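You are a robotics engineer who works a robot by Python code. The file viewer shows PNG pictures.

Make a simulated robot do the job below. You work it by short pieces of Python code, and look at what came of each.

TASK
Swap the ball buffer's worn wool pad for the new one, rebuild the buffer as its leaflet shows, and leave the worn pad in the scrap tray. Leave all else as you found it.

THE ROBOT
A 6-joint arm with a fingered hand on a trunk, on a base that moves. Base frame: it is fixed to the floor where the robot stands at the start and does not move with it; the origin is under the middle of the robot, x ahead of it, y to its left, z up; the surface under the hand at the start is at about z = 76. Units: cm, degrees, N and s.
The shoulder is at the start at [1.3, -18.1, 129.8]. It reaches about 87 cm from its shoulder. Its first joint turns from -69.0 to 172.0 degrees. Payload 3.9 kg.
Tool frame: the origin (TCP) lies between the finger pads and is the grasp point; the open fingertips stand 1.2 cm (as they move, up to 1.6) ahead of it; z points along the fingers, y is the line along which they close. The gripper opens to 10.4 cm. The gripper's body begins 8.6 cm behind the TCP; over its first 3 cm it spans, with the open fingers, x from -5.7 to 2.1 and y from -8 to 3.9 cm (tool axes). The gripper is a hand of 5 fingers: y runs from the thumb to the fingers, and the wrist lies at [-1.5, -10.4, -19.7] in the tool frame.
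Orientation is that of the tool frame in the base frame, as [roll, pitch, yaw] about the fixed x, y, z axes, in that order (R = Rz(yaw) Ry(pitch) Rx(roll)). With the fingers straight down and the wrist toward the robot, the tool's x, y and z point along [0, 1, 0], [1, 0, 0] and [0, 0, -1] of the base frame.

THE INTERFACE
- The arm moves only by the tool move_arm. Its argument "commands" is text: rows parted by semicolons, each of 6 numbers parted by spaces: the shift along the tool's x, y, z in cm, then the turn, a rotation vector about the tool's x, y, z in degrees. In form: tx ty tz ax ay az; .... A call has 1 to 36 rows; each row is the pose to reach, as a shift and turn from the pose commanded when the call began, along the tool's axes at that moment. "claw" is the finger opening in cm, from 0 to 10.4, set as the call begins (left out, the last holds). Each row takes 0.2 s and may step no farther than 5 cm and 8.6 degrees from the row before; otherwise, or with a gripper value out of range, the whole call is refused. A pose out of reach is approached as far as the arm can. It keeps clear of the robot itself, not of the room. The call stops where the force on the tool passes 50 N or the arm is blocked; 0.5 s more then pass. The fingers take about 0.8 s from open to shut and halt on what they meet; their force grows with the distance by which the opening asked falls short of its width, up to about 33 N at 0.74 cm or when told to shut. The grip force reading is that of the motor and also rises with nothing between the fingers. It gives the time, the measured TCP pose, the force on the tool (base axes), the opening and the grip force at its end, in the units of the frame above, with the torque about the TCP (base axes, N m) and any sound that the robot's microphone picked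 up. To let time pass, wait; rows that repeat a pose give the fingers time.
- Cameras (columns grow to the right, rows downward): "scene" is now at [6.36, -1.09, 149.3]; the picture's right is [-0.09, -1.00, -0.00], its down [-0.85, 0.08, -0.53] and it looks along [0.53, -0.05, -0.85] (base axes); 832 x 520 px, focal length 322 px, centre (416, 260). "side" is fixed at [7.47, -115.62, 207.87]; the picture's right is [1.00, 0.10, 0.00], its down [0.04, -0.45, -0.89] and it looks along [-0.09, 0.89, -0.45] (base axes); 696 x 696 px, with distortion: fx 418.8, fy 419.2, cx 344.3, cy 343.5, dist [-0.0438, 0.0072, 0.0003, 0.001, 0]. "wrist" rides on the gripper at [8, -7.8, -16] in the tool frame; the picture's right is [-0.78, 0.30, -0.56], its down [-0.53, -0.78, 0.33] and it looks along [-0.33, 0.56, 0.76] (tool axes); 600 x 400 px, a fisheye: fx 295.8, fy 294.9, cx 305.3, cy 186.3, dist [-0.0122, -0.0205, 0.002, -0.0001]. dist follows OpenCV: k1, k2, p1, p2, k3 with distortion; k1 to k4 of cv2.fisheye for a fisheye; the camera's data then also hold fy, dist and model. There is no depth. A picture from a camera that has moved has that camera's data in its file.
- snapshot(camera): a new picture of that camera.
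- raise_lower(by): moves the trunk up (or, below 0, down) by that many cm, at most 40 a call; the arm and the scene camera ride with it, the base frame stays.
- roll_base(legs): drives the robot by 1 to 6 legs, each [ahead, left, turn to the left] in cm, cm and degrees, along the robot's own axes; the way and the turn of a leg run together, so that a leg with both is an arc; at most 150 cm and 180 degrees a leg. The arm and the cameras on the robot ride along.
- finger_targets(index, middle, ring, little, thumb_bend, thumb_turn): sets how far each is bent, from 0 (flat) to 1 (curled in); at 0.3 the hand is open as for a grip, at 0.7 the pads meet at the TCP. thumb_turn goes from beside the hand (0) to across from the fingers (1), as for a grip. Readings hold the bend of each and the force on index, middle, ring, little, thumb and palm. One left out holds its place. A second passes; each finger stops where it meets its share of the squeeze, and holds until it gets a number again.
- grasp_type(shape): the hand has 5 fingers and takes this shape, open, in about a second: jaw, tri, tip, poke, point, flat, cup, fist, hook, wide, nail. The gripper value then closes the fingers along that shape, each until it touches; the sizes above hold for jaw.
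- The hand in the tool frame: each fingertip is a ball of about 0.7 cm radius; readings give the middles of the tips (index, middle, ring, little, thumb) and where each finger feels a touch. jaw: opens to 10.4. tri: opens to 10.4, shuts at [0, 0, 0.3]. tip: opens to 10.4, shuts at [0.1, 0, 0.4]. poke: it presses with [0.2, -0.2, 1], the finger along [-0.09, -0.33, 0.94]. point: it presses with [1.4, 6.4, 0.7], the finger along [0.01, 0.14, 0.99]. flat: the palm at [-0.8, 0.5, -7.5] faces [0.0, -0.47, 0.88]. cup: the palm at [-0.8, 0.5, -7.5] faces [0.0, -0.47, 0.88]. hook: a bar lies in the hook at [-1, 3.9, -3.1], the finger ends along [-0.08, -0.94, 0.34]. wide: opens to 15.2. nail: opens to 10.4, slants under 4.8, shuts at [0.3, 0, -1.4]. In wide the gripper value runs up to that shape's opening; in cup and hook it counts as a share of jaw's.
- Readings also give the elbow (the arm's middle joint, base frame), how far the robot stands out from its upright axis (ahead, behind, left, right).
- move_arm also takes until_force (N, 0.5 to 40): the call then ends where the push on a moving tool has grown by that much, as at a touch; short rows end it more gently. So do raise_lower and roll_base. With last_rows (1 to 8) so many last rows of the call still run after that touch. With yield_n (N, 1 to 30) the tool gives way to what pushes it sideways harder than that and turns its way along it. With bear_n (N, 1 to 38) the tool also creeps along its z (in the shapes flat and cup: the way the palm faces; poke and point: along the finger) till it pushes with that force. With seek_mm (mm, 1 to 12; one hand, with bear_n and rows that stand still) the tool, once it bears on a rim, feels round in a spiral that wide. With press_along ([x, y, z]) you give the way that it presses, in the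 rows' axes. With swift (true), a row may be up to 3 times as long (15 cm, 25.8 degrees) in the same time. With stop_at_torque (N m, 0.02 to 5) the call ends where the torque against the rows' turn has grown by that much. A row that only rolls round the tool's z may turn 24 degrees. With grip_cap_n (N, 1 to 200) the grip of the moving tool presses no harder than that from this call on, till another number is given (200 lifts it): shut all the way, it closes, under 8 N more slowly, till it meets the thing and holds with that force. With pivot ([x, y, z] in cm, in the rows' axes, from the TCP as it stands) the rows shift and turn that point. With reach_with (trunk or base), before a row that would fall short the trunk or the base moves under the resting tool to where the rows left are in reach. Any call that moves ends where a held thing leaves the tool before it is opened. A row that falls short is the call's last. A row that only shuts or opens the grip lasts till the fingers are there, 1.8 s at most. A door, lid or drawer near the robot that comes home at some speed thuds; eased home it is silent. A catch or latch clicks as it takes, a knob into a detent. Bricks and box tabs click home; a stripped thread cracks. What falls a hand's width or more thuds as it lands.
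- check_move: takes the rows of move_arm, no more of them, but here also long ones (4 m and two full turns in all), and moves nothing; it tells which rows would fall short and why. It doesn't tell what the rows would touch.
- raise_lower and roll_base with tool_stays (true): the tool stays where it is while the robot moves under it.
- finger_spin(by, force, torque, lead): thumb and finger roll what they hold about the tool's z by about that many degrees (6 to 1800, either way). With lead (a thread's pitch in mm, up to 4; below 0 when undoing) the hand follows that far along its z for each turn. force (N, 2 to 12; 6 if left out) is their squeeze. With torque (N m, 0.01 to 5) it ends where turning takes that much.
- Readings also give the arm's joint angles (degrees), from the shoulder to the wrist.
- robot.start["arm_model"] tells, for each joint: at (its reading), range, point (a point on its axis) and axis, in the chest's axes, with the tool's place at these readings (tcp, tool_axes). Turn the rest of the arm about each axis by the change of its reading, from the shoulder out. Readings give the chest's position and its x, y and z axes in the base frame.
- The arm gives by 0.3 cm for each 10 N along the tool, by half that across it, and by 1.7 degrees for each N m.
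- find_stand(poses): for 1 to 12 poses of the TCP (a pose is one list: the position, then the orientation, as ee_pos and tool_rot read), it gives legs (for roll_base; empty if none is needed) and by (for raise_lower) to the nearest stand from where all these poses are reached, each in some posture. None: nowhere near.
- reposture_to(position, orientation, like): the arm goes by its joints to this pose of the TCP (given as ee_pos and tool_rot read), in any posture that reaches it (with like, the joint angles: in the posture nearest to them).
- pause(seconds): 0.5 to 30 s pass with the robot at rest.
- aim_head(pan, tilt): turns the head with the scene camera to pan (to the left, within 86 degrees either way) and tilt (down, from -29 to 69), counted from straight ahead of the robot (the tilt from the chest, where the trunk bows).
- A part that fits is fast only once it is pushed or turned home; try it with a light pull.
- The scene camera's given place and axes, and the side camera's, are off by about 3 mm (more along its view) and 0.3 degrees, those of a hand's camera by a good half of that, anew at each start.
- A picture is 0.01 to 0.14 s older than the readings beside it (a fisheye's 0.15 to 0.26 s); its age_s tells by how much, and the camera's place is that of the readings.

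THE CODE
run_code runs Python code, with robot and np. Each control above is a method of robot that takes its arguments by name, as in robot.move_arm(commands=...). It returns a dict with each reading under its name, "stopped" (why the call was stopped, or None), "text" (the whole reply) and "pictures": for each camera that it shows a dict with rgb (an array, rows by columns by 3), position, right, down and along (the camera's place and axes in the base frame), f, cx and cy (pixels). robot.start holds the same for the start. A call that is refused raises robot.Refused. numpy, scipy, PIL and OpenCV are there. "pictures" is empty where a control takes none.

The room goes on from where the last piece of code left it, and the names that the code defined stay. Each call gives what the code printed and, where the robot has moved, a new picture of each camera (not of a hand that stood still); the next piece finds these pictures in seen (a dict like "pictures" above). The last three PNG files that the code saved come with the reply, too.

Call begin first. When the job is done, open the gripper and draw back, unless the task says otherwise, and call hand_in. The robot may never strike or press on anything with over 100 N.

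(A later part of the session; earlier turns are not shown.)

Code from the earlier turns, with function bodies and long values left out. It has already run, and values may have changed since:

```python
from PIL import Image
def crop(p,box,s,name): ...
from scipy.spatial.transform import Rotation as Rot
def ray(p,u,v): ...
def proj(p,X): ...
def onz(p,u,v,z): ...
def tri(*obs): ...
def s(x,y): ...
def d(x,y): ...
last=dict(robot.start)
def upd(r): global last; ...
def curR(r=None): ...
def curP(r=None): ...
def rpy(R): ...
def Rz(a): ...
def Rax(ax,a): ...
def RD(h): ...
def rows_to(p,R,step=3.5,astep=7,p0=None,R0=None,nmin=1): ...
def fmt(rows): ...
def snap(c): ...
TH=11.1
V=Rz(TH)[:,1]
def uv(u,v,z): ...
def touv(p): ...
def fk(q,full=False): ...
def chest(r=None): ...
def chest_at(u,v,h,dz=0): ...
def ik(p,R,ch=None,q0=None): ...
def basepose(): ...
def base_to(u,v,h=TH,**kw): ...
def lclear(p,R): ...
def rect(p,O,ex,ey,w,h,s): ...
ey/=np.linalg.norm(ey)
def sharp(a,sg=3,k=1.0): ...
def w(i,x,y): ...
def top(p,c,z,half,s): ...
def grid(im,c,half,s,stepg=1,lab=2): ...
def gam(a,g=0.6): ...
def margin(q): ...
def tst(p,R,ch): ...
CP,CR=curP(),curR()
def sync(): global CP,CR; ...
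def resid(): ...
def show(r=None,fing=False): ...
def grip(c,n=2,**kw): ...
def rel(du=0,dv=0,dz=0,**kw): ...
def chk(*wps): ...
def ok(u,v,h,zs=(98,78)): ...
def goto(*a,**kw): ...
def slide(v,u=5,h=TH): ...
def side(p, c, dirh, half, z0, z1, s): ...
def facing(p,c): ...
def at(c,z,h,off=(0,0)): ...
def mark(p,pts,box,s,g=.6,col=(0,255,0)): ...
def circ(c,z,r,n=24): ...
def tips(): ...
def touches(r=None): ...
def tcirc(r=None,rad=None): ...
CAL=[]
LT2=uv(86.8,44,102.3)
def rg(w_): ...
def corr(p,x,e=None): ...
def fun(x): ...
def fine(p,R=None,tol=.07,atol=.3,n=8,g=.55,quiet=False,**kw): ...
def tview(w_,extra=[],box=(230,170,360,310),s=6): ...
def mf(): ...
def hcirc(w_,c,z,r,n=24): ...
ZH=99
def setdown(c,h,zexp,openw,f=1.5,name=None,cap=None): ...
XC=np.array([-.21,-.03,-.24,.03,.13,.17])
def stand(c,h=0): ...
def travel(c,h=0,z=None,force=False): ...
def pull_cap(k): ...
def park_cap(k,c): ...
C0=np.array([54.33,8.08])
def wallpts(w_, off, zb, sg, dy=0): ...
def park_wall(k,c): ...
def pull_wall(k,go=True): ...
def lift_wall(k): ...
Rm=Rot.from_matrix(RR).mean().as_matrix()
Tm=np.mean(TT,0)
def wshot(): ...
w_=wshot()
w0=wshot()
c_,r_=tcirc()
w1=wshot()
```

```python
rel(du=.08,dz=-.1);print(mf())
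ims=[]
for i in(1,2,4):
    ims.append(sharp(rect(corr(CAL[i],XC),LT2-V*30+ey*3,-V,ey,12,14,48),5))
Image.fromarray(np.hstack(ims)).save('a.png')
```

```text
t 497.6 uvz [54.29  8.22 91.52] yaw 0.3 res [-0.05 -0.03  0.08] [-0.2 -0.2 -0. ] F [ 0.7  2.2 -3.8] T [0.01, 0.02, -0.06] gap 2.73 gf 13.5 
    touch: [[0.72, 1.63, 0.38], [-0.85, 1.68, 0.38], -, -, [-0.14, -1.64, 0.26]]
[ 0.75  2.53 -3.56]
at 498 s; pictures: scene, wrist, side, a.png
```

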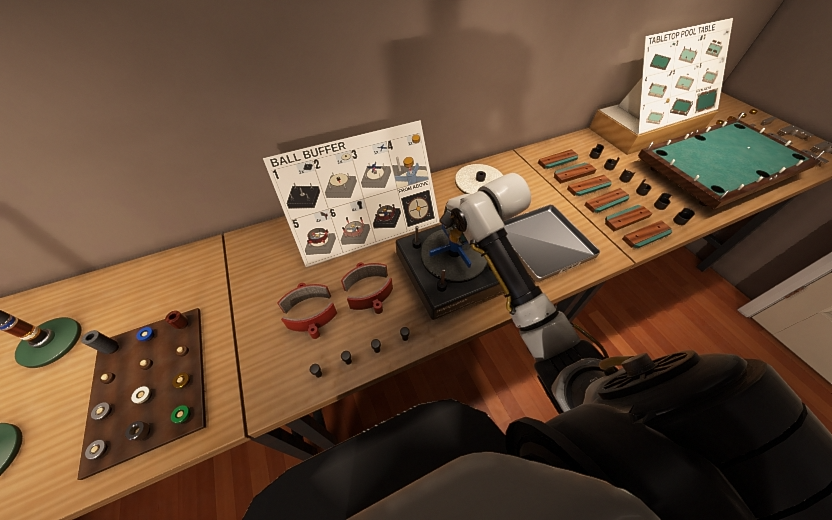

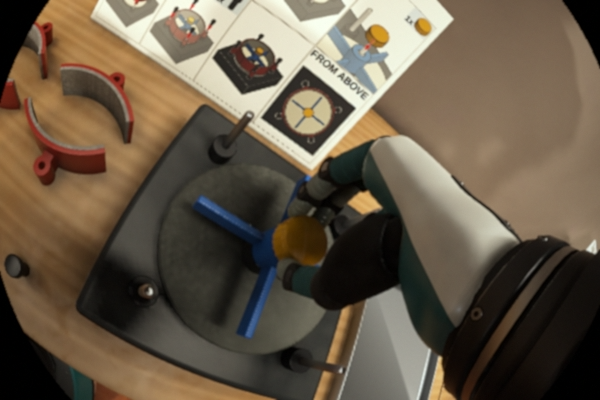

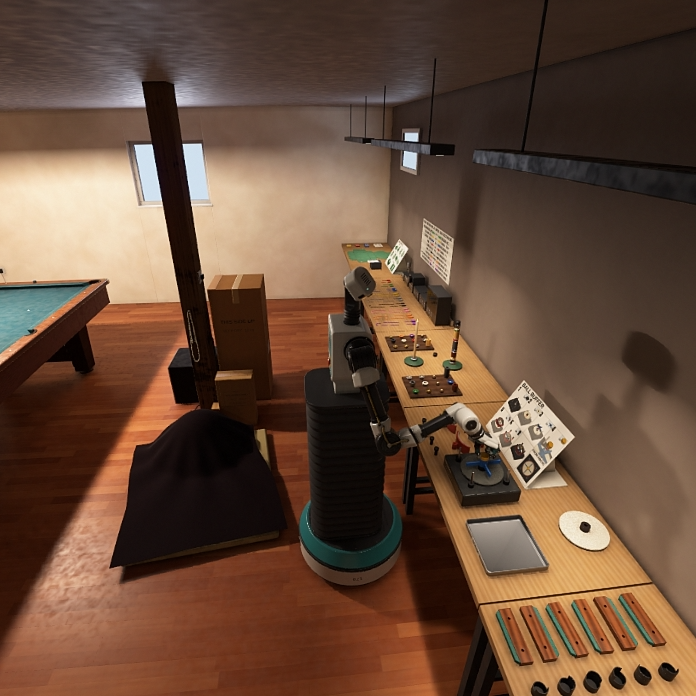

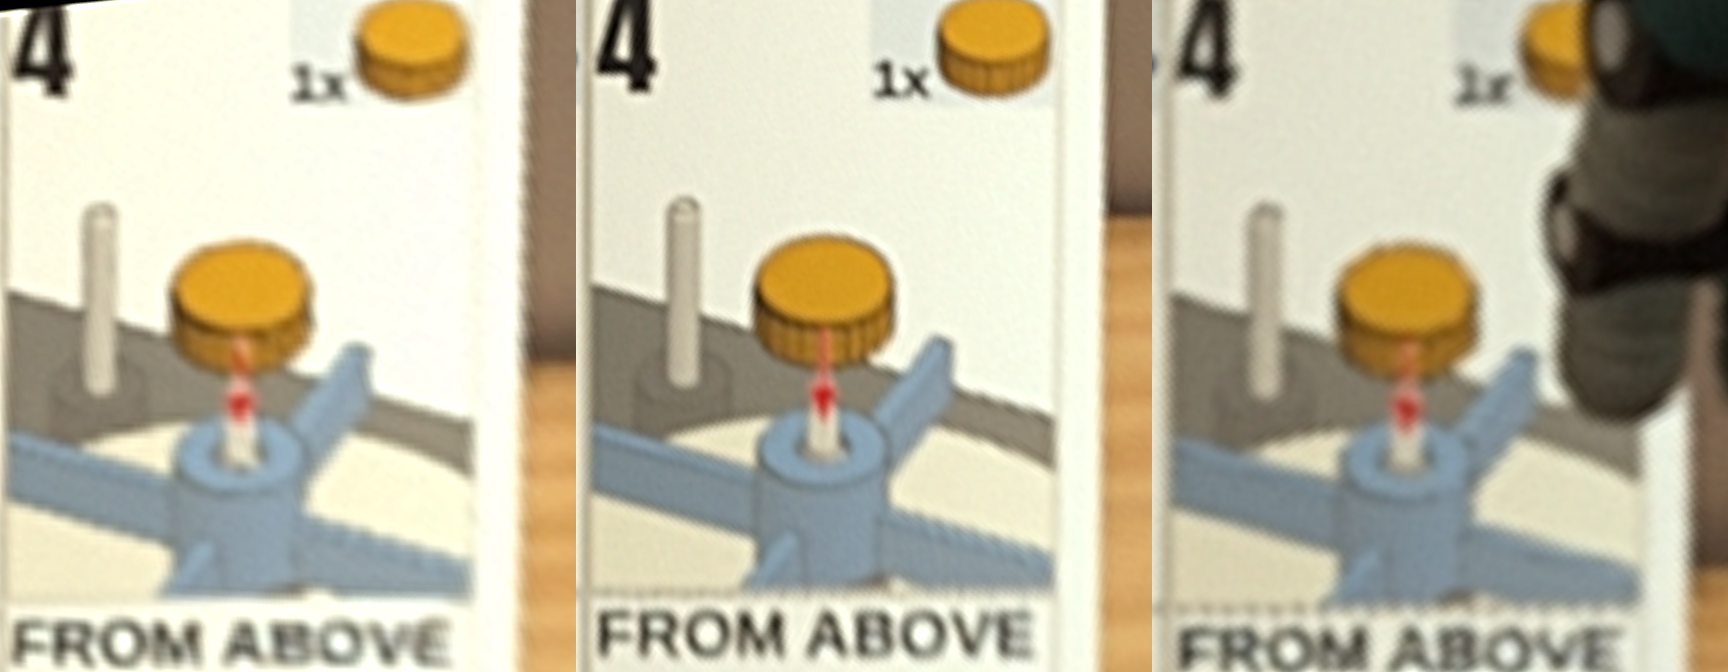

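```python
rel(dv=.05,dz=-.1);print(mf())
grip(0,n=4,grip_cap_n=22);print(mf())
for i in range(12):
    r=rel(dz=.1,hold=2,quiet=True);F=touv(np.array(r['mean force']))
    print(touv(curP()),F,r['finger_force'],'pop' if 'heard' in r['text'] else '')
    if F[2]<-19 or 'heard' in r['text']: break
show(fing=True)
w1=wshot()
Image.fromarray(tview(w1,[circ(C0,91.8,1.8),circ(C0,90.2,1.8)],(210,170,350,310),5)).save('a.png')
```

```text
t 498.8 uvz [54.2   8.37 91.44] yaw 0.3 res [-0.15  0.08  0.1 ] [-0.3 -0.3 -0. ] F [ 0.4  1.2 -1.9] T [0.03, 0.04, -0.06] gap 2.7 gf 13.9 
    touch: [[0.68, 1.67, 0.39], [-0.75, 1.61, 0.4], -, -, [-0.04, -1.61, 0.34]]
[ 0.18  1.45 -1.67]
t 500.4 uvz [54.23  8.37 91.47] yaw 0.2 res [-0.12  0.07  0.13] [-0.3 -0.3 -0.1] F [ 1.6  2.3 -2.7] T [0.04, 0.02, -0.1] gap 2.45 gf 22.3 
    mean force: [0.5, 2.06, -2.4]
    finger forces: [10.2, 11.1, 0.1, 0.0, 19.3, 0.1]
    fingertips: [[0.89, 1.91, 0.39], [-0.76, 2.09, 0.41], [-2.47, -0.49, -6.64], [-3.75, -0.59, -7.01], [0.03, -2.11, 0.33]]
    touch: [[0.72, 1.61, 0.36], [-0.7, 1.7, 0.35], -, -, [-0.12, -1.62, 0.31]]
[ 1.28  2.38 -2.55]
[54.23  8.36 91.47] [ 1.28  2.48 -3.15] 22.2 
[54.29  8.27 91.58] [ 1.56  1.61 -4.46] 21.7 
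[54.29  8.26 91.6 ] [ 1.85  2.64 -6.24] 22.2 
[54.29  8.26 91.6 ] [ 2.05  2.64 -6.4 ] 22.0 
[54.28  8.25 91.62] [ 1.86  2.6  -7.77] 21.7 
[54.16  8.26 91.64] [ 2.89  1.07 -9.98] 22.3 
[54.15  8.24 91.66] [  3.2    1.43 -11.99] 21.9 
[54.16  8.26 91.68] [  3.24   1.37 -13.08] 22.0 
[54.15  8.25 91.68] [  3.74   1.7  -13.83] 22.3 
t 508.0 uvz [54.19  8.29 91.66] yaw 0.3 res [-0.15 -0.01 -0.68] [-0.2  0.2  0. ] F [  4.2   3.1 -16.3] T [0.01, -0.03, 0.01] gap 2.3 gf 22.0 
    mean force: [3.73, 2.56, -15.59]
    touch: [[0.72, 1.59, 0.41], [-0.81, 1.73, 0.43], -, -, [-0.08, -1.55, 0.34]]
[54.19  8.29 91.66] [  4.15   1.79 -15.59] 22.0 
t 508.8 uvz [54.17  8.3  91.68] yaw 0.2 res [-0.17 -0.   -0.76] [-0.4  0.3 -0.1] F [  4.3   2.  -16.8] T [0.01, 0.0, 0.04] gap 2.3 gf 21.5 
    mean force: [4.7, 3.27, -17.01]
    touch: [[0.7, 1.69, 0.4], [-0.84, 1.72, 0.36], -, -, [-0.08, -1.48, 0.24]]
[54.17  8.3  91.68] [  5.24   2.3  -17.01] 21.5 
t 509.5 uvz [54.16  8.34 91.63] yaw 0.3 res [-0.18  0.04 -0.91] [-0.4  0.4  0. ] F [  3.    2.8 -19.5] T [0.02, -0.01, 0.06] gap 2.28 gf 22.3 
    mean force: [2.37, 2.59, -17.95]
    touch: [[0.69, 1.63, 0.37], [-0.83, 1.79, 0.56], -, -, [0.06, -1.47, 0.25]]
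[54.16  8.34 91.63] [  2.82   2.09 -17.95] 22.3 
t 509.5 uvz [54.16  8.34 91.63] yaw 0.3 res [-0.18  0.04 -0.91] [-0.4  0.4  0. ] F [  3.    2.8 -19.5] T [0.02, -0.01, 0.06] gap 2.28 gf 22.3 
    mean force: [2.37, 2.59, -17.95]
    finger forces: [9.1, 10.7, 0.0, 0.0, 18.1, 0.0]
    fingertips: [[0.95, 1.98, 0.45], [-0.95, 2.24, 0.54], [-2.47, -0.49, -6.64], [-3.75, -0.59, -7.01], [0.12, -1.86, 0.33]]
    touch: [[0.69, 1.63, 0.37], [-0.83, 1.79, 0.56], -, -, [0.06, -1.47, 0.25]]
at 510 s; pictures: scene, wrist, side, a.png
```

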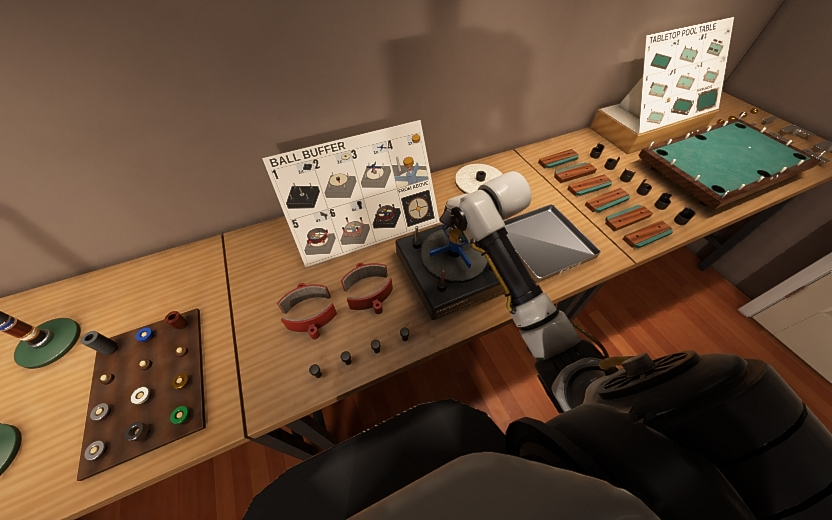

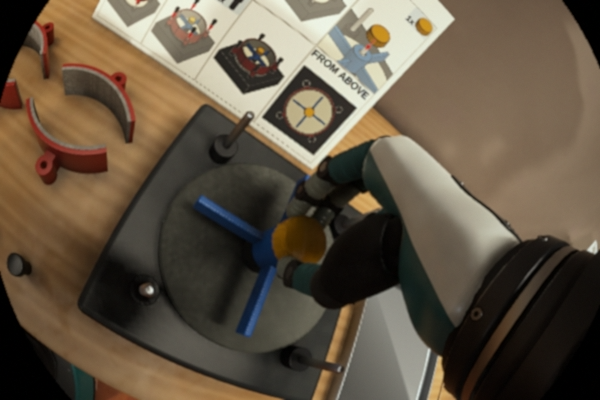

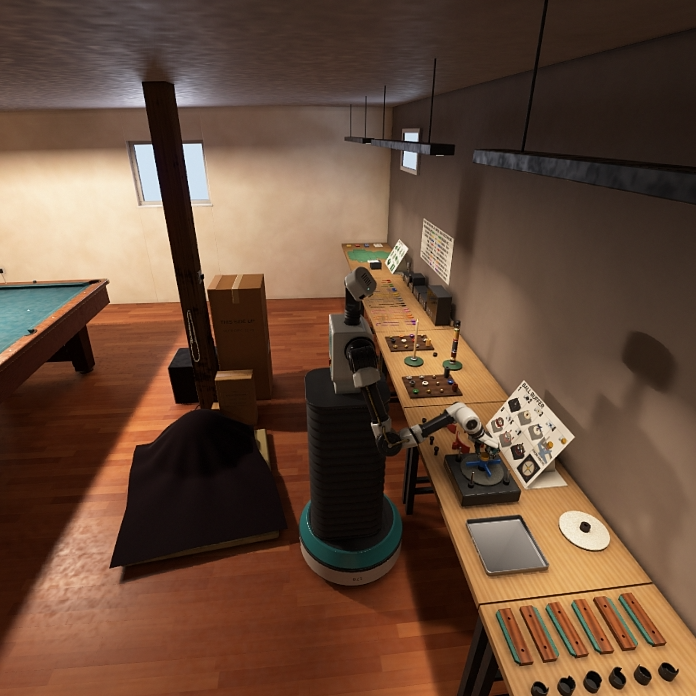

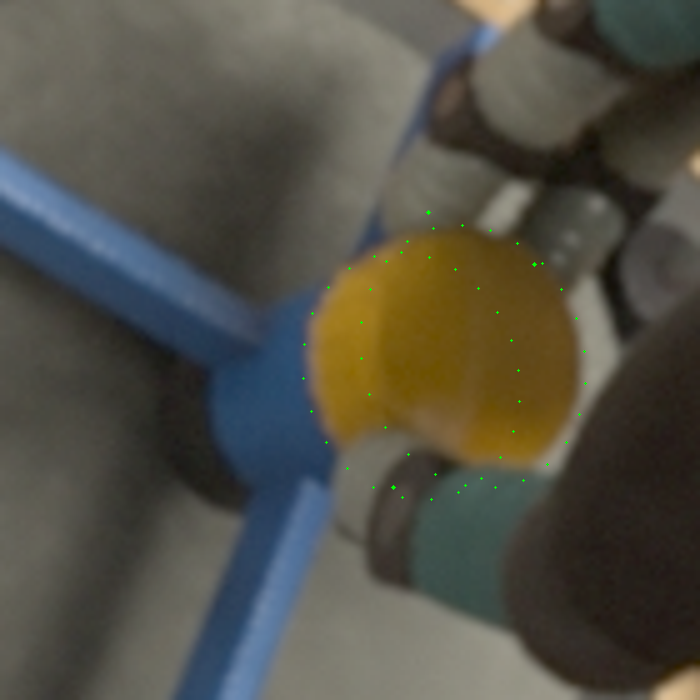

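```python
for i in range(8):
    F=mf()
    if np.linalg.norm(F)<1.5: break
    rel(du=F[0]*.015,dv=F[1]*.015,dz=F[2]*.035,quiet=True)
print(mf());show()
w0=wshot()
r=goto(CP,Rz(25)@CR,astep=1.5,stop_at_torque=.2,fing=True)
print(mf());show()
w1=wshot()
Image.fromarray(np.hstack([tview(x,[circ(C0,91.8,1.8),circ(C0,90.2,1.8)],(180,140,380,350),4) for x in(w0,w1)])).save('a.png')
```

```text
[-0.66  0.14  2.77]
t 518.8 uvz [54.2   8.36 91.43] yaw 0.4 res [ 0.12 -0.08  0.24] [-0.5 -0.5  0.1] F [-0.4  0.8  2.8] T [0.0, -0.08, 0.01] gap 2.4 gf 22.5 
    mean force: [-0.67, 0.01, 2.77]
    touch: [[0.61, 1.7, 0.42], [-0.78, 1.82, 0.38], -, -, [0.02, -1.54, 0.25]]
t 522.4 uvz [54.08  8.21 91.47] yaw 9.2 res [-0.   -0.23  0.28] [ -0.2  -0.8 -16.1] F [ 1.4 -1.3  0. ] T [-0.04, -0.06, -0.25] gap 2.37 gf 21.7 STOP stopped in row 7: the torque grew by the amount asked; the commanded pose is now the measured one
    finger forces: [8.4, 14.4, 0.0, 0.0, 21.1, 0.0]
    fingertips: [[1.05, 1.96, 0.37], [-0.92, 2.08, 0.46], [-2.47, -0.49, -6.64], [-3.7, -0.42, -7.06], [0.28, -1.93, 0.27]]
    touch: [[0.72, 1.6, 0.42], [-0.85, 1.79, 0.34], -, -, [0.07, -1.45, 0.19]]
    stopped in row 7: the torque grew by the amount asked; the commanded pose is now the measured one
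[ 0.98 -1.52 -0.35]
t 523.0 uvz [54.09  8.21 91.48] yaw 9.1 res [ 0.01 -0.    0.01] [-0.  -0.  -0.1] F [ 0.6 -1.1 -0.8] T [0.0, -0.01, -0.26] gap 2.37 gf 21.8 
    mean force: [1.25, -1.3, -0.35]
    touch: [[0.73, 1.64, 0.4], [-0.85, 1.77, 0.4], -, -, [0.16, -1.5, 0.25]]
at 523 s; pictures: scene, wrist, side, a.png
```

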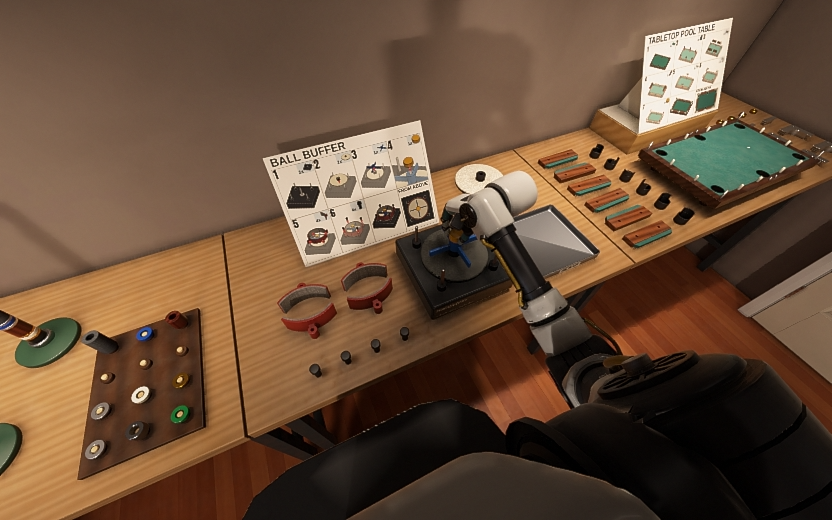

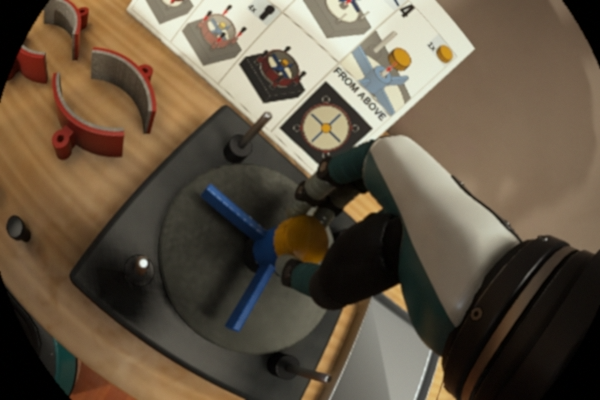

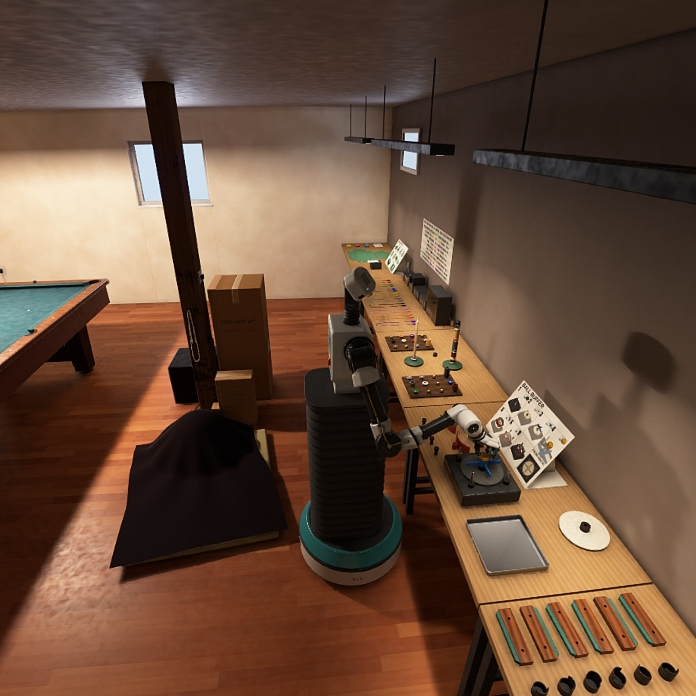

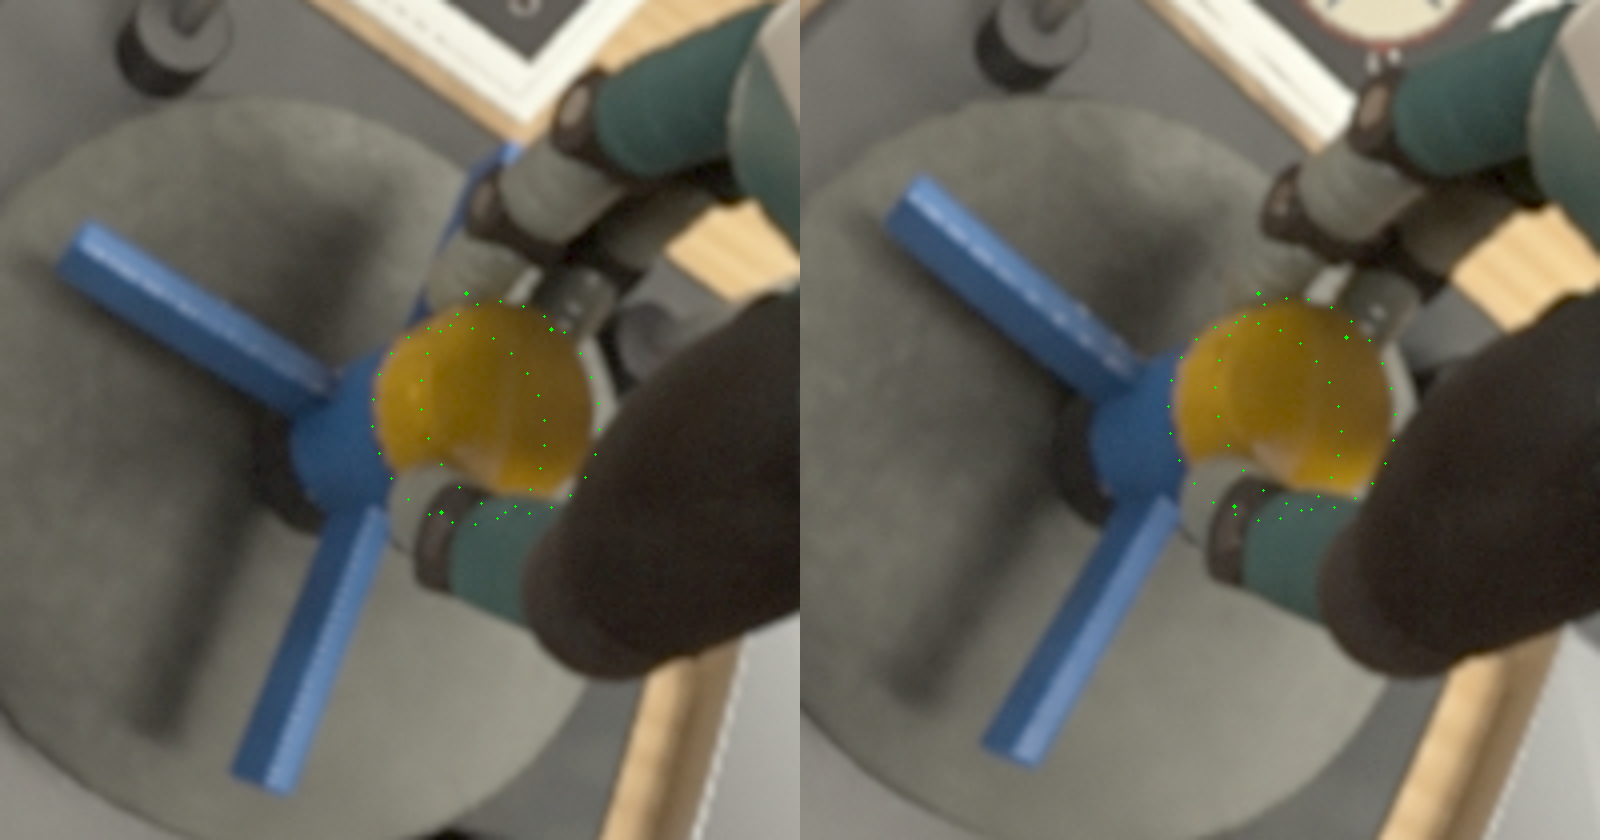

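```python
goto(CP,RD(TH),astep=3,quiet=True)
grip(5.2,n=4)
C0=np.array([54.35,8.12])
fine(*at(C0,91.15,0,(0,.08)),n=10)
w0=wshot()
grip(0,n=8,grip_cap_n=30);print(mf())
log=[]
for i in range(26):
    F=touv(np.array(last['mean force']))
    r=rel(du=np.clip(F[0]*.015,-.06,.06),dv=np.clip(F[1]*.015,-.06,.06),dz=.15,hold=2,quiet=True);F=touv(np.array(r['mean force']))
    print(touv(curP()),F,r['ft_torque'],r['finger_force'],r['finger_gap'],'HEARD' if 'heard' in r['text'] else '')
    if F[2]<-29 or 'heard' in r['text'] or curP()[2]>91.9 or r['stopped']: break
show(fing=True)
w1=wshot()
Image.fromarray(np.hstack([tview(x,[circ(C0,91.8,1.7),circ(C0,90.2,1.7)],(210,170,350,310),5) for x in(w0,w1)])).save('a.png')
```

```text
t 527.0 uvz [53.97  8.38 91.57] yaw -0.1 res [-0.11  0.16  0.1 ] [ 0.2 -0.1 -0.1] F [ 0.2  0.5 -0.4] T [0.01, -0.01, -0.02] gap 5.24 gf 0.0 
    mean force: [0.23, 0.6, -0.35]
    finger forces: [0.0, 0.0, 0.1, 0.0, 0.1, 0.0]
    fingertips: [[0.89, 3.36, 0.35], [-0.7, 3.28, 0.43], [-2.47, -0.66, -5.52], [-3.57, -0.71, -6.2], [-0.03, -3.37, 0.32]]
fine 9 err [ 0.05 -0.08  0.02] [-0.12  0.08 -0.1 ] at [54.32  8.04 91.17]
t 536.7 uvz [54.32  8.09 91.18] yaw -0.1 res [0.07 0.06 0.08] [ 0. -0.  0.] F [1.1 3.2 0.5] T [0.01, 0.0, 0.0] gap 2.43 gf 30.1 
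    mean force: [0.49, 0.87, 0.08]
    finger forces: [12.8, 12.7, 0.1, 0.1, 25.0, 0.1]
    fingertips: [[0.88, 2.07, 0.41], [-1.0, 2.03, 0.43], [-2.56, -0.36, -6.59], [-3.76, -0.5, -7.07], [-0.02, -2.14, 0.26]]
    touch: [[0.86, 1.54, 0.44], [-0.88, 1.63, 0.43], -, -, [-0.11, -1.71, 0.24]]
[1.18 2.57 0.14]
[54.28  8.22 91.02] [ 0.51  1.91 -1.87] [0.01, -0.03, -0.07] 30.2 2.32 
[54.29  8.26 91.05] [ 0.82  2.52 -4.3 ] [0.02, -0.04, 0.06] 30.6 2.32 
[54.26  8.24 91.19] [ 0.03  1.74 -6.45] [0.03, -0.04, -0.04] 29.8 2.27 
[54.27  8.25 91.24] [ -1.39   0.6  -11.37] [0.03, 0.02, -0.04] 30.1 2.22 
t 541.2 uvz [54.25  8.32 91.18] yaw -0.3 res [-0.03  0.15 -0.67] [-0.   0.1 -0.2] F [ -0.7  -1.2 -14.6] T [0.03, -0.04, -0.04] gap 2.24 gf 30.1 
    mean force: [-1.78, -0.39, -13.82]
    touch: [[0.66, 1.52, 0.42], [-1.03, 1.52, 0.43], -, -, [-0.16, -1.63, 0.29]]
[54.25  8.32 91.18] [ -1.82  -0.04 -13.82] [0.03, -0.04, -0.04] 30.1 2.24 
t 542.2 uvz [54.23  8.32 91.22] yaw -0.3 res [-0.02  0.14 -0.78] [-0.   0.1 -0.2] F [  0.7  -2.1 -18.1] T [0.03, -0.04, -0.03] gap 2.18 gf 30.6 
    mean force: [0.82, -1.58, -17.11]
    touch: [[0.78, 1.46, 0.39], [-0.9, 1.63, 0.49], -, -, [-0.17, -1.69, 0.31]]
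[54.23  8.32 91.22] [  0.5   -1.71 -17.11] [0.03, -0.04, -0.03] 30.6 2.18 
t 542.9 uvz [54.31  8.24 91.34] yaw -0.2 res [ 0.06  0.09 -0.81] [-0.   0.2 -0.1] F [  0.7  -1.6 -20. ] T [0.01, -0.01, 0.01] gap 2.18 gf 30.4 
    mean force: [1.63, -1.5, -20.71]
    touch: [[0.75, 1.57, 0.4], [-0.85, 1.63, 0.52], -, -, [-0.2, -1.59, 0.23]]
[54.31  8.24 91.34] [  1.31  -1.79 -20.71] [0.01, -0.01, 0.01] 30.4 2.18 
t 543.6 uvz [54.33  8.2  91.39] yaw -0.1 res [ 0.05  0.08 -0.91] [0.  0.5 0. ] F [  0.7   0.6 -23.2] T [0.03, 0.01, 0.04] gap 2.17 gf 29.8 
    mean force: [0.0, 0.45, -22.57]
    touch: [[0.71, 1.55, 0.43], [-0.79, 1.62, 0.51], -, -, [0.01, -1.64, 0.19]]
[54.33  8.2  91.39] [  0.09   0.44 -22.57] [0.03, 0.01, 0.04] 29.8 2.17 
t 544.3 uvz [54.26  8.36 91.45] yaw -0.2 res [-0.01  0.23 -1.  ] [-0.   0.6 -0.1] F [ -0.6   2.3 -26.3] T [0.03, 0.02, 0.0] gap 2.16 gf 30.5 
    mean force: [-0.33, 1.54, -26.25]
    touch: [[0.8, 1.62, 0.46], [-0.84, 1.57, 0.57], -, -, [-0.02, -1.56, 0.16]]
[54.26  8.36 91.45] [ -0.03   1.57 -26.25] [0.03, 0.02, 0.0] 30.5 2.16 
t 545.0 uvz [54.25  8.14 91.58] yaw -0.1 res [-0.02 -0.01 -1.02] [0.2 0.7 0. ] F [  0.6   3.2 -28.3] T [0.01, 0.0, 0.01] gap 2.15 gf 30.1 
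    mean force: [-0.41, 3.23, -27.86]
    touch: [[0.81, 1.65, 0.43], [-0.89, 1.64, 0.55], -, -, [0.03, -1.53, 0.17]]
[54.25  8.14 91.58] [  0.22   3.25 -27.86] [0.01, 0.0, 0.01] 30.1 2.15 
t 545.7 uvz [54.23  8.23 91.59] yaw -0.2 res [-0.05  0.03 -1.16] [ 0.1  0.7 -0.1] F [  0.6   2.4 -29.8] T [0.02, -0.01, 0.09] gap 2.12 gf 30.1 
    mean force: [1.26, 2.01, -29.88]
    touch: [[0.7, 1.59, 0.42], [-0.89, 1.62, 0.5], -, -, [-0.06, -1.55, 0.24]]
[54.23  8.23 91.59] [  1.62   1.73 -29.88] [0.02, -0.01, 0.09] 30.1 2.12 
t 545.7 uvz [54.23  8.23 91.59] yaw -0.2 res [-0.05  0.03 -1.16] [ 0.1  0.7 -0.1] F [  0.6   2.4 -29.8] T [0.02, -0.01, 0.09] gap 2.12 gf 30.1 
    mean force: [1.26, 2.01, -29.88]
    finger forces: [11.9, 13.0, 0.0, 0.0, 23.6, 0.0]
    fingertips: [[1.08, 1.83, 0.42], [-1.01, 1.99, 0.5], [-2.56, -0.36, -6.59], [-3.76, -0.5, -7.07], [0.09, -2.02, 0.19]]
    touch: [[0.7, 1.59, 0.42], [-0.89, 1.62, 0.5], -, -, [-0.06, -1.55, 0.24]]
at 546 s; pictures: scene, wrist, side, a.png
```

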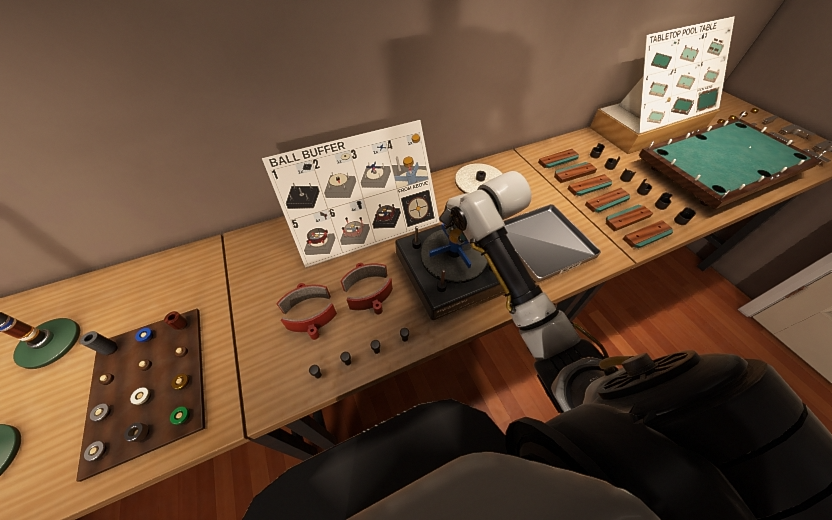

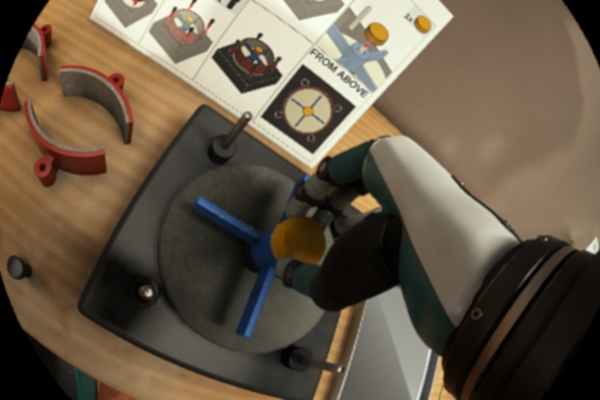

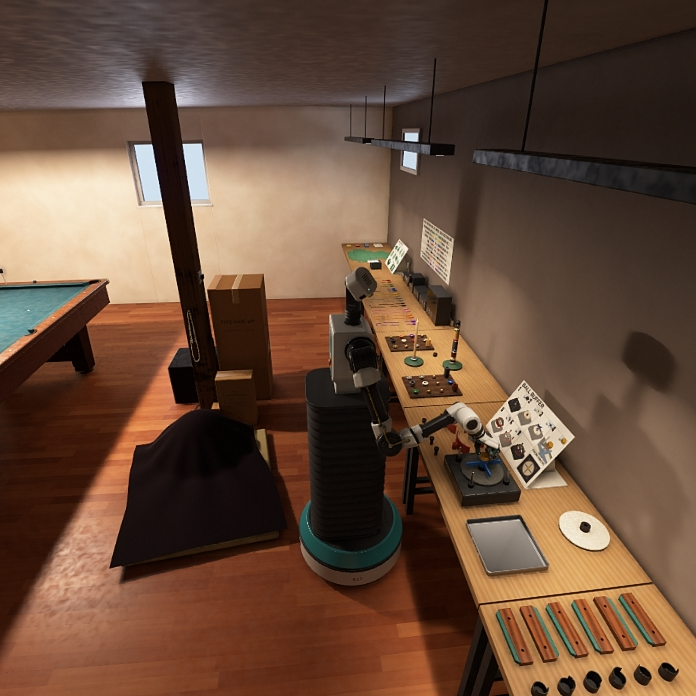

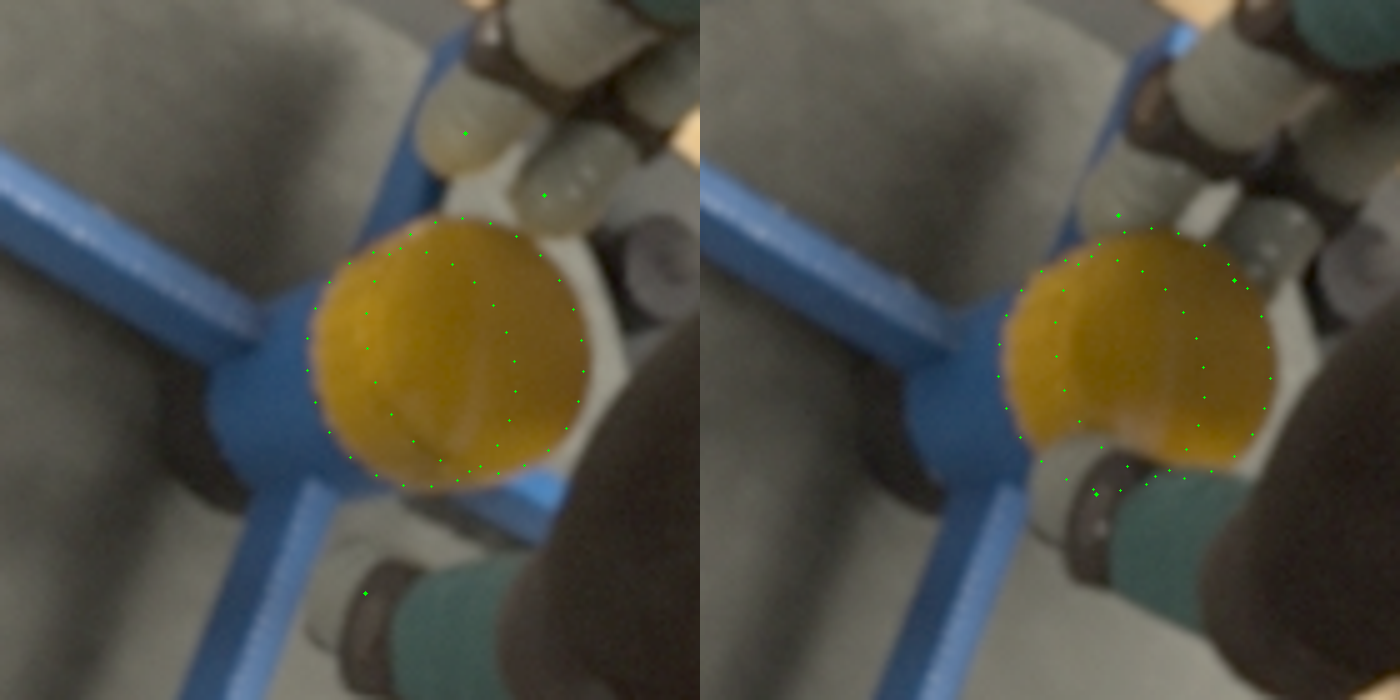

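```python
rel(dz=-1.2,step=.2,quiet=True)
def null(n=8,tol=1.5,fz=0):
    for i in range(n):
        F=mf()-[0,0,fz]
        if np.linalg.norm(F)<tol: break
        rel(du=F[0]*.012,dv=F[1]*.012,dz=F[2]*.025,quiet=True)
    return F
print(null());show()
for i in range(14):
    r=goto(CP,Rz(3)@CR,hold=2,quiet=True);F=touv(np.array(r['mean force']))
    print('yaw %.1f'%(r['tool_rot'][2]-90-TH),touv(curP()),F,r['ft_torque'],r['finger_force'],[l for l in r['text'].split('\n') if 'heard' in l],np.array(r['fingertips'])[[0,1,4],0])
    if r['ft_torque'][2]<-.6 or 'heard' in r['text'] or r['stopped']: break
w1=wshot()
Image.fromarray(tview(w1,[circ(C0,91.8,1.7),circ(C0,90.2,1.7)],(180,140,380,350),4)).save('a.png')
```

```text
[ 1.81 -0.84  1.65]
t 555.4 uvz [54.27  8.3  91.39] yaw -0.1 res [0.15 0.13 0.06] [0.2 0.1 0. ] F [1.2 0.4 1.7] T [0.03, -0.04, 0.06] gap 2.24 gf 30.5 
    touch: [[0.65, 1.64, 0.32], [-1.01, 1.67, 0.54], -, -, [-0.07, -1.56, 0.2]]
yaw 2.8 [54.23  8.18 91.4 ] [1.93 0.4  2.41] [0.02, -0.05, -0.1] 30.2 [] [ 0.9 -0.9  0.2]
yaw 5.7 [54.21  8.14 91.41] [ 3.09 -1.83  0.79] [-0.01, -0.07, -0.15] 29.6 [] [ 0.9  -0.9   0.39]
yaw 8.8 [54.18  8.17 91.41] [ 3.43 -1.26  0.67] [0.02, -0.05, -0.18] 29.8 [] [ 0.9  -1.15  0.39]
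yaw 11.2 [54.2   8.14 91.39] [ 1.21 -1.79  1.45] [-0.03, -0.02, -0.27] 30.1 [] [ 0.9  -1.02  0.39]
yaw 14.2 [54.06  8.23 91.36] [ 1.38 -1.65  2.17] [-0.02, -0.03, -0.31] 29.7 [] [ 1.02 -1.02  0.25]
yaw 18.0 [53.97  8.44 91.37] [-2.39  0.66  1.53] [0.01, -0.11, 0.02] 30.2 [] [ 1.05 -0.97 -0.83]
yaw 21.2 [54.03  8.42 91.31] [-1.42  2.95  0.52] [0.07, -0.06, 0.03] 30.0 [] [ 0.96 -1.01 -0.32]
yaw 24.0 [54.28  8.15 91.42] [-0.59  0.8   1.24] [0.03, -0.04, 0.12] 26.9 [] [ 1.04 -1.01  0.05]
yaw 27.0 [54.31  8.16 91.42] [-0.68 -2.04  1.85] [-0.01, -0.04, 0.02] 29.3 [] [ 0.92 -1.17  0.2 ]
yaw 30.0 [54.31  8.11 91.4 ] [-0.52 -2.24  0.75] [0.0, -0.04, -0.08] 30.2 [] [ 0.98 -1.28  0.26]
yaw 32.9 [54.28  8.11 91.41] [-0.61 -2.8   0.86] [-0.05, -0.01, -0.05] 29.9 [] [ 0.98 -1.28  0.26]
yaw 35.9 [53.94  8.29 91.3 ] [-1.42 -1.6   1.2 ] [0.0, -0.03, -0.05] 30.3 [] [ 1.02 -0.88 -0.09]
yaw 38.9 [53.96  8.26 91.3 ] [-2.96 -0.57  1.45] [-0.02, -0.05, 0.03] 30.3 [] [ 1.02 -0.76  0.03]
yaw 42.0 [53.9   8.17 91.44] [-2.57 -0.67  1.68] [0.01, -0.05, -0.02] 29.6 [] [ 1.02 -0.77  0.19]
at 568 s; pictures: scene, wrist, side, a.png
```

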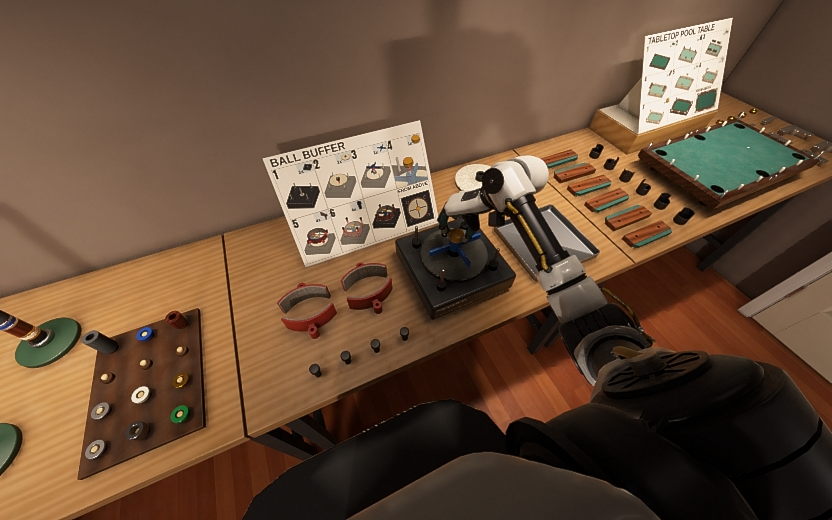

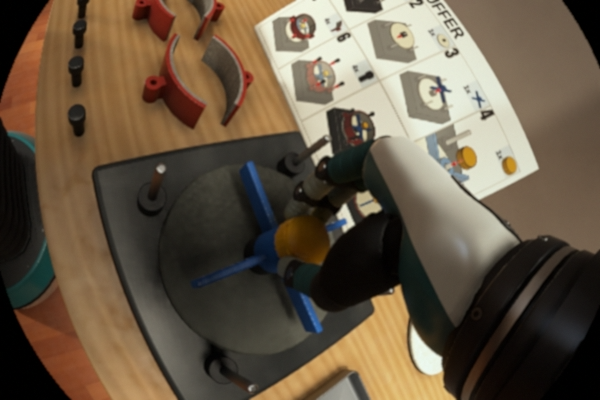

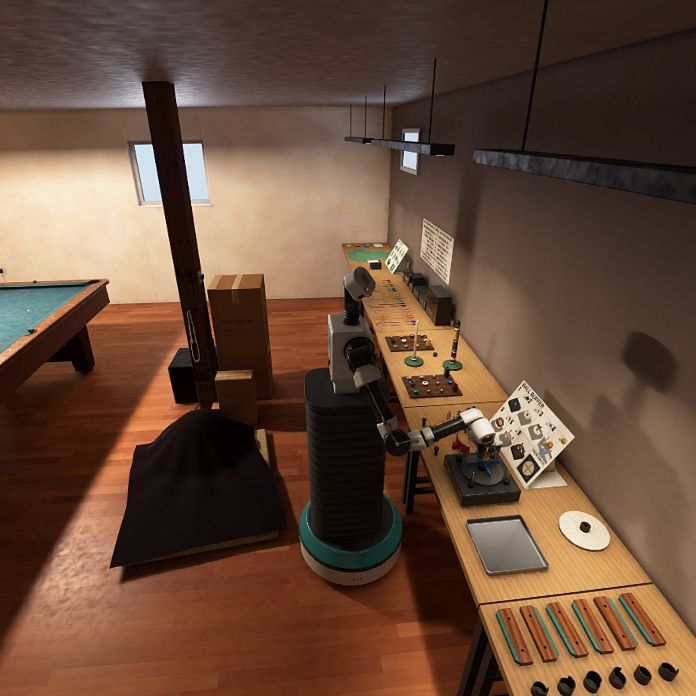

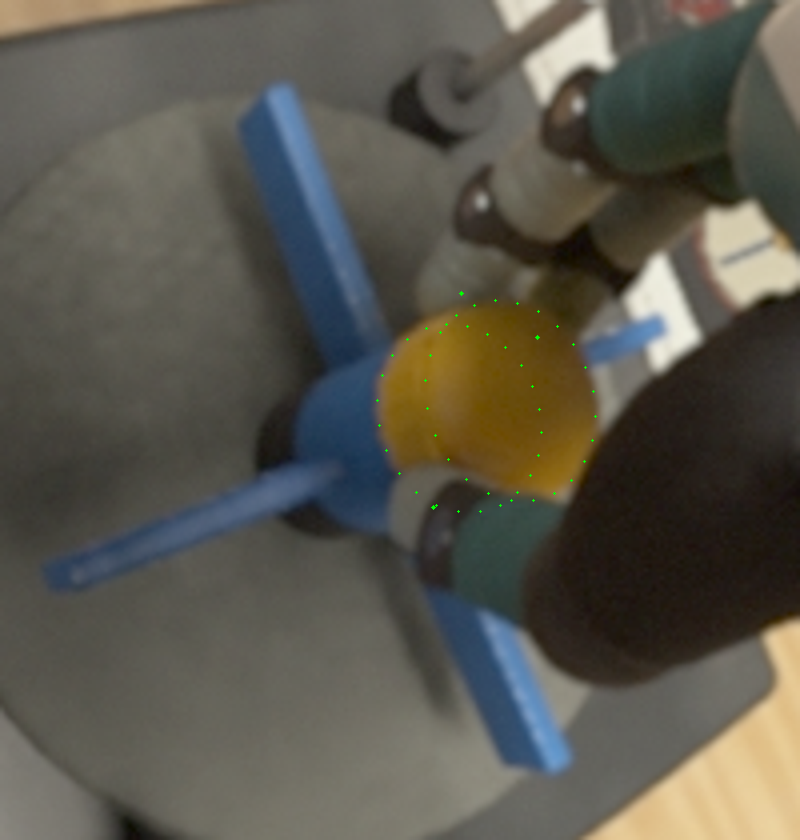

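```python
def yaw(): return last['tool_rot'][2]-90-TH
def lightpull(d=.5,f=4):
    z0=curP()[2];p0=CP.copy()
    r=rel(dz=d,step=.1,until_force=f,quiet=True,hold=2);F=mf()
    print('  pull: dz %.2f'%(curP()[2]-z0),F,'stopped' if r['stopped'] else 'FREE?',[l for l in r['text'].split('\n') if 'heard' in l])
    return not r['stopped'] and F[2]>-2
grip(0,n=3,grip_cap_n=10,quiet=True)
print(null())
free=lightpull()
print(null())
TURN=42-15
def stroke(z,h0=-45,h1=45,rise=0.03):
    global TURN
    grip(4.8,n=3,quiet=True)
    goto(*at(C0,z,h0,(0,.08)),quiet=True)
    fine(*at(C0,z,h0,(0,.08)),tol=.1,atol=.6,n=4,quiet=True)
    w0=wshot()
    grip(0,n=6,grip_cap_n=10,quiet=True)
    F0=mf()
    r=goto(CP+[0,0,rise]+(at(C0,z,h1,(0,.08))[0]-at(C0,z,h0,(0,.08))[0]),RD(TH+h1),astep=5,stop_at_torque=.25,quiet=True)
    F=mf();TURN+=yaw()-h0
    print('turn',round(TURN),'z %.2f'%curP()[2],F0,F,last['ft_torque'],r['stopped'],[l for l in r['text'].split('\n') if 'heard' in l])
    return w0
print(ok(*C0,-45,(91.3,)),ok(*C0,45,(91.3,)))
if not free:
    w0=stroke(91.3);free=lightpull()
    w1=wshot()
    Image.fromarray(np.hstack([tview(x,[circ(C0,91.8,1.7),circ(C0,90.2,1.7)],(210,170,350,310),5) for x in(w0,w1)])).save('a.png')
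```

```text
[ 0.68 -0.32 -0.73]
  pull: dz 0.02 [-1.19 -0.02 -2.08] stopped []
[-0.78 -0.7  -1.02]
True True
turn 117 z 91.40 [ 2.11 -1.15  0.28] [-2.24  1.51 -0.04] [0.04, -0.04, -0.02] None []
  pull: dz 0.03 [-1.8  -0.13 -1.5 ] stopped []
at 597 s; pictures: scene, wrist, side, a.png
```

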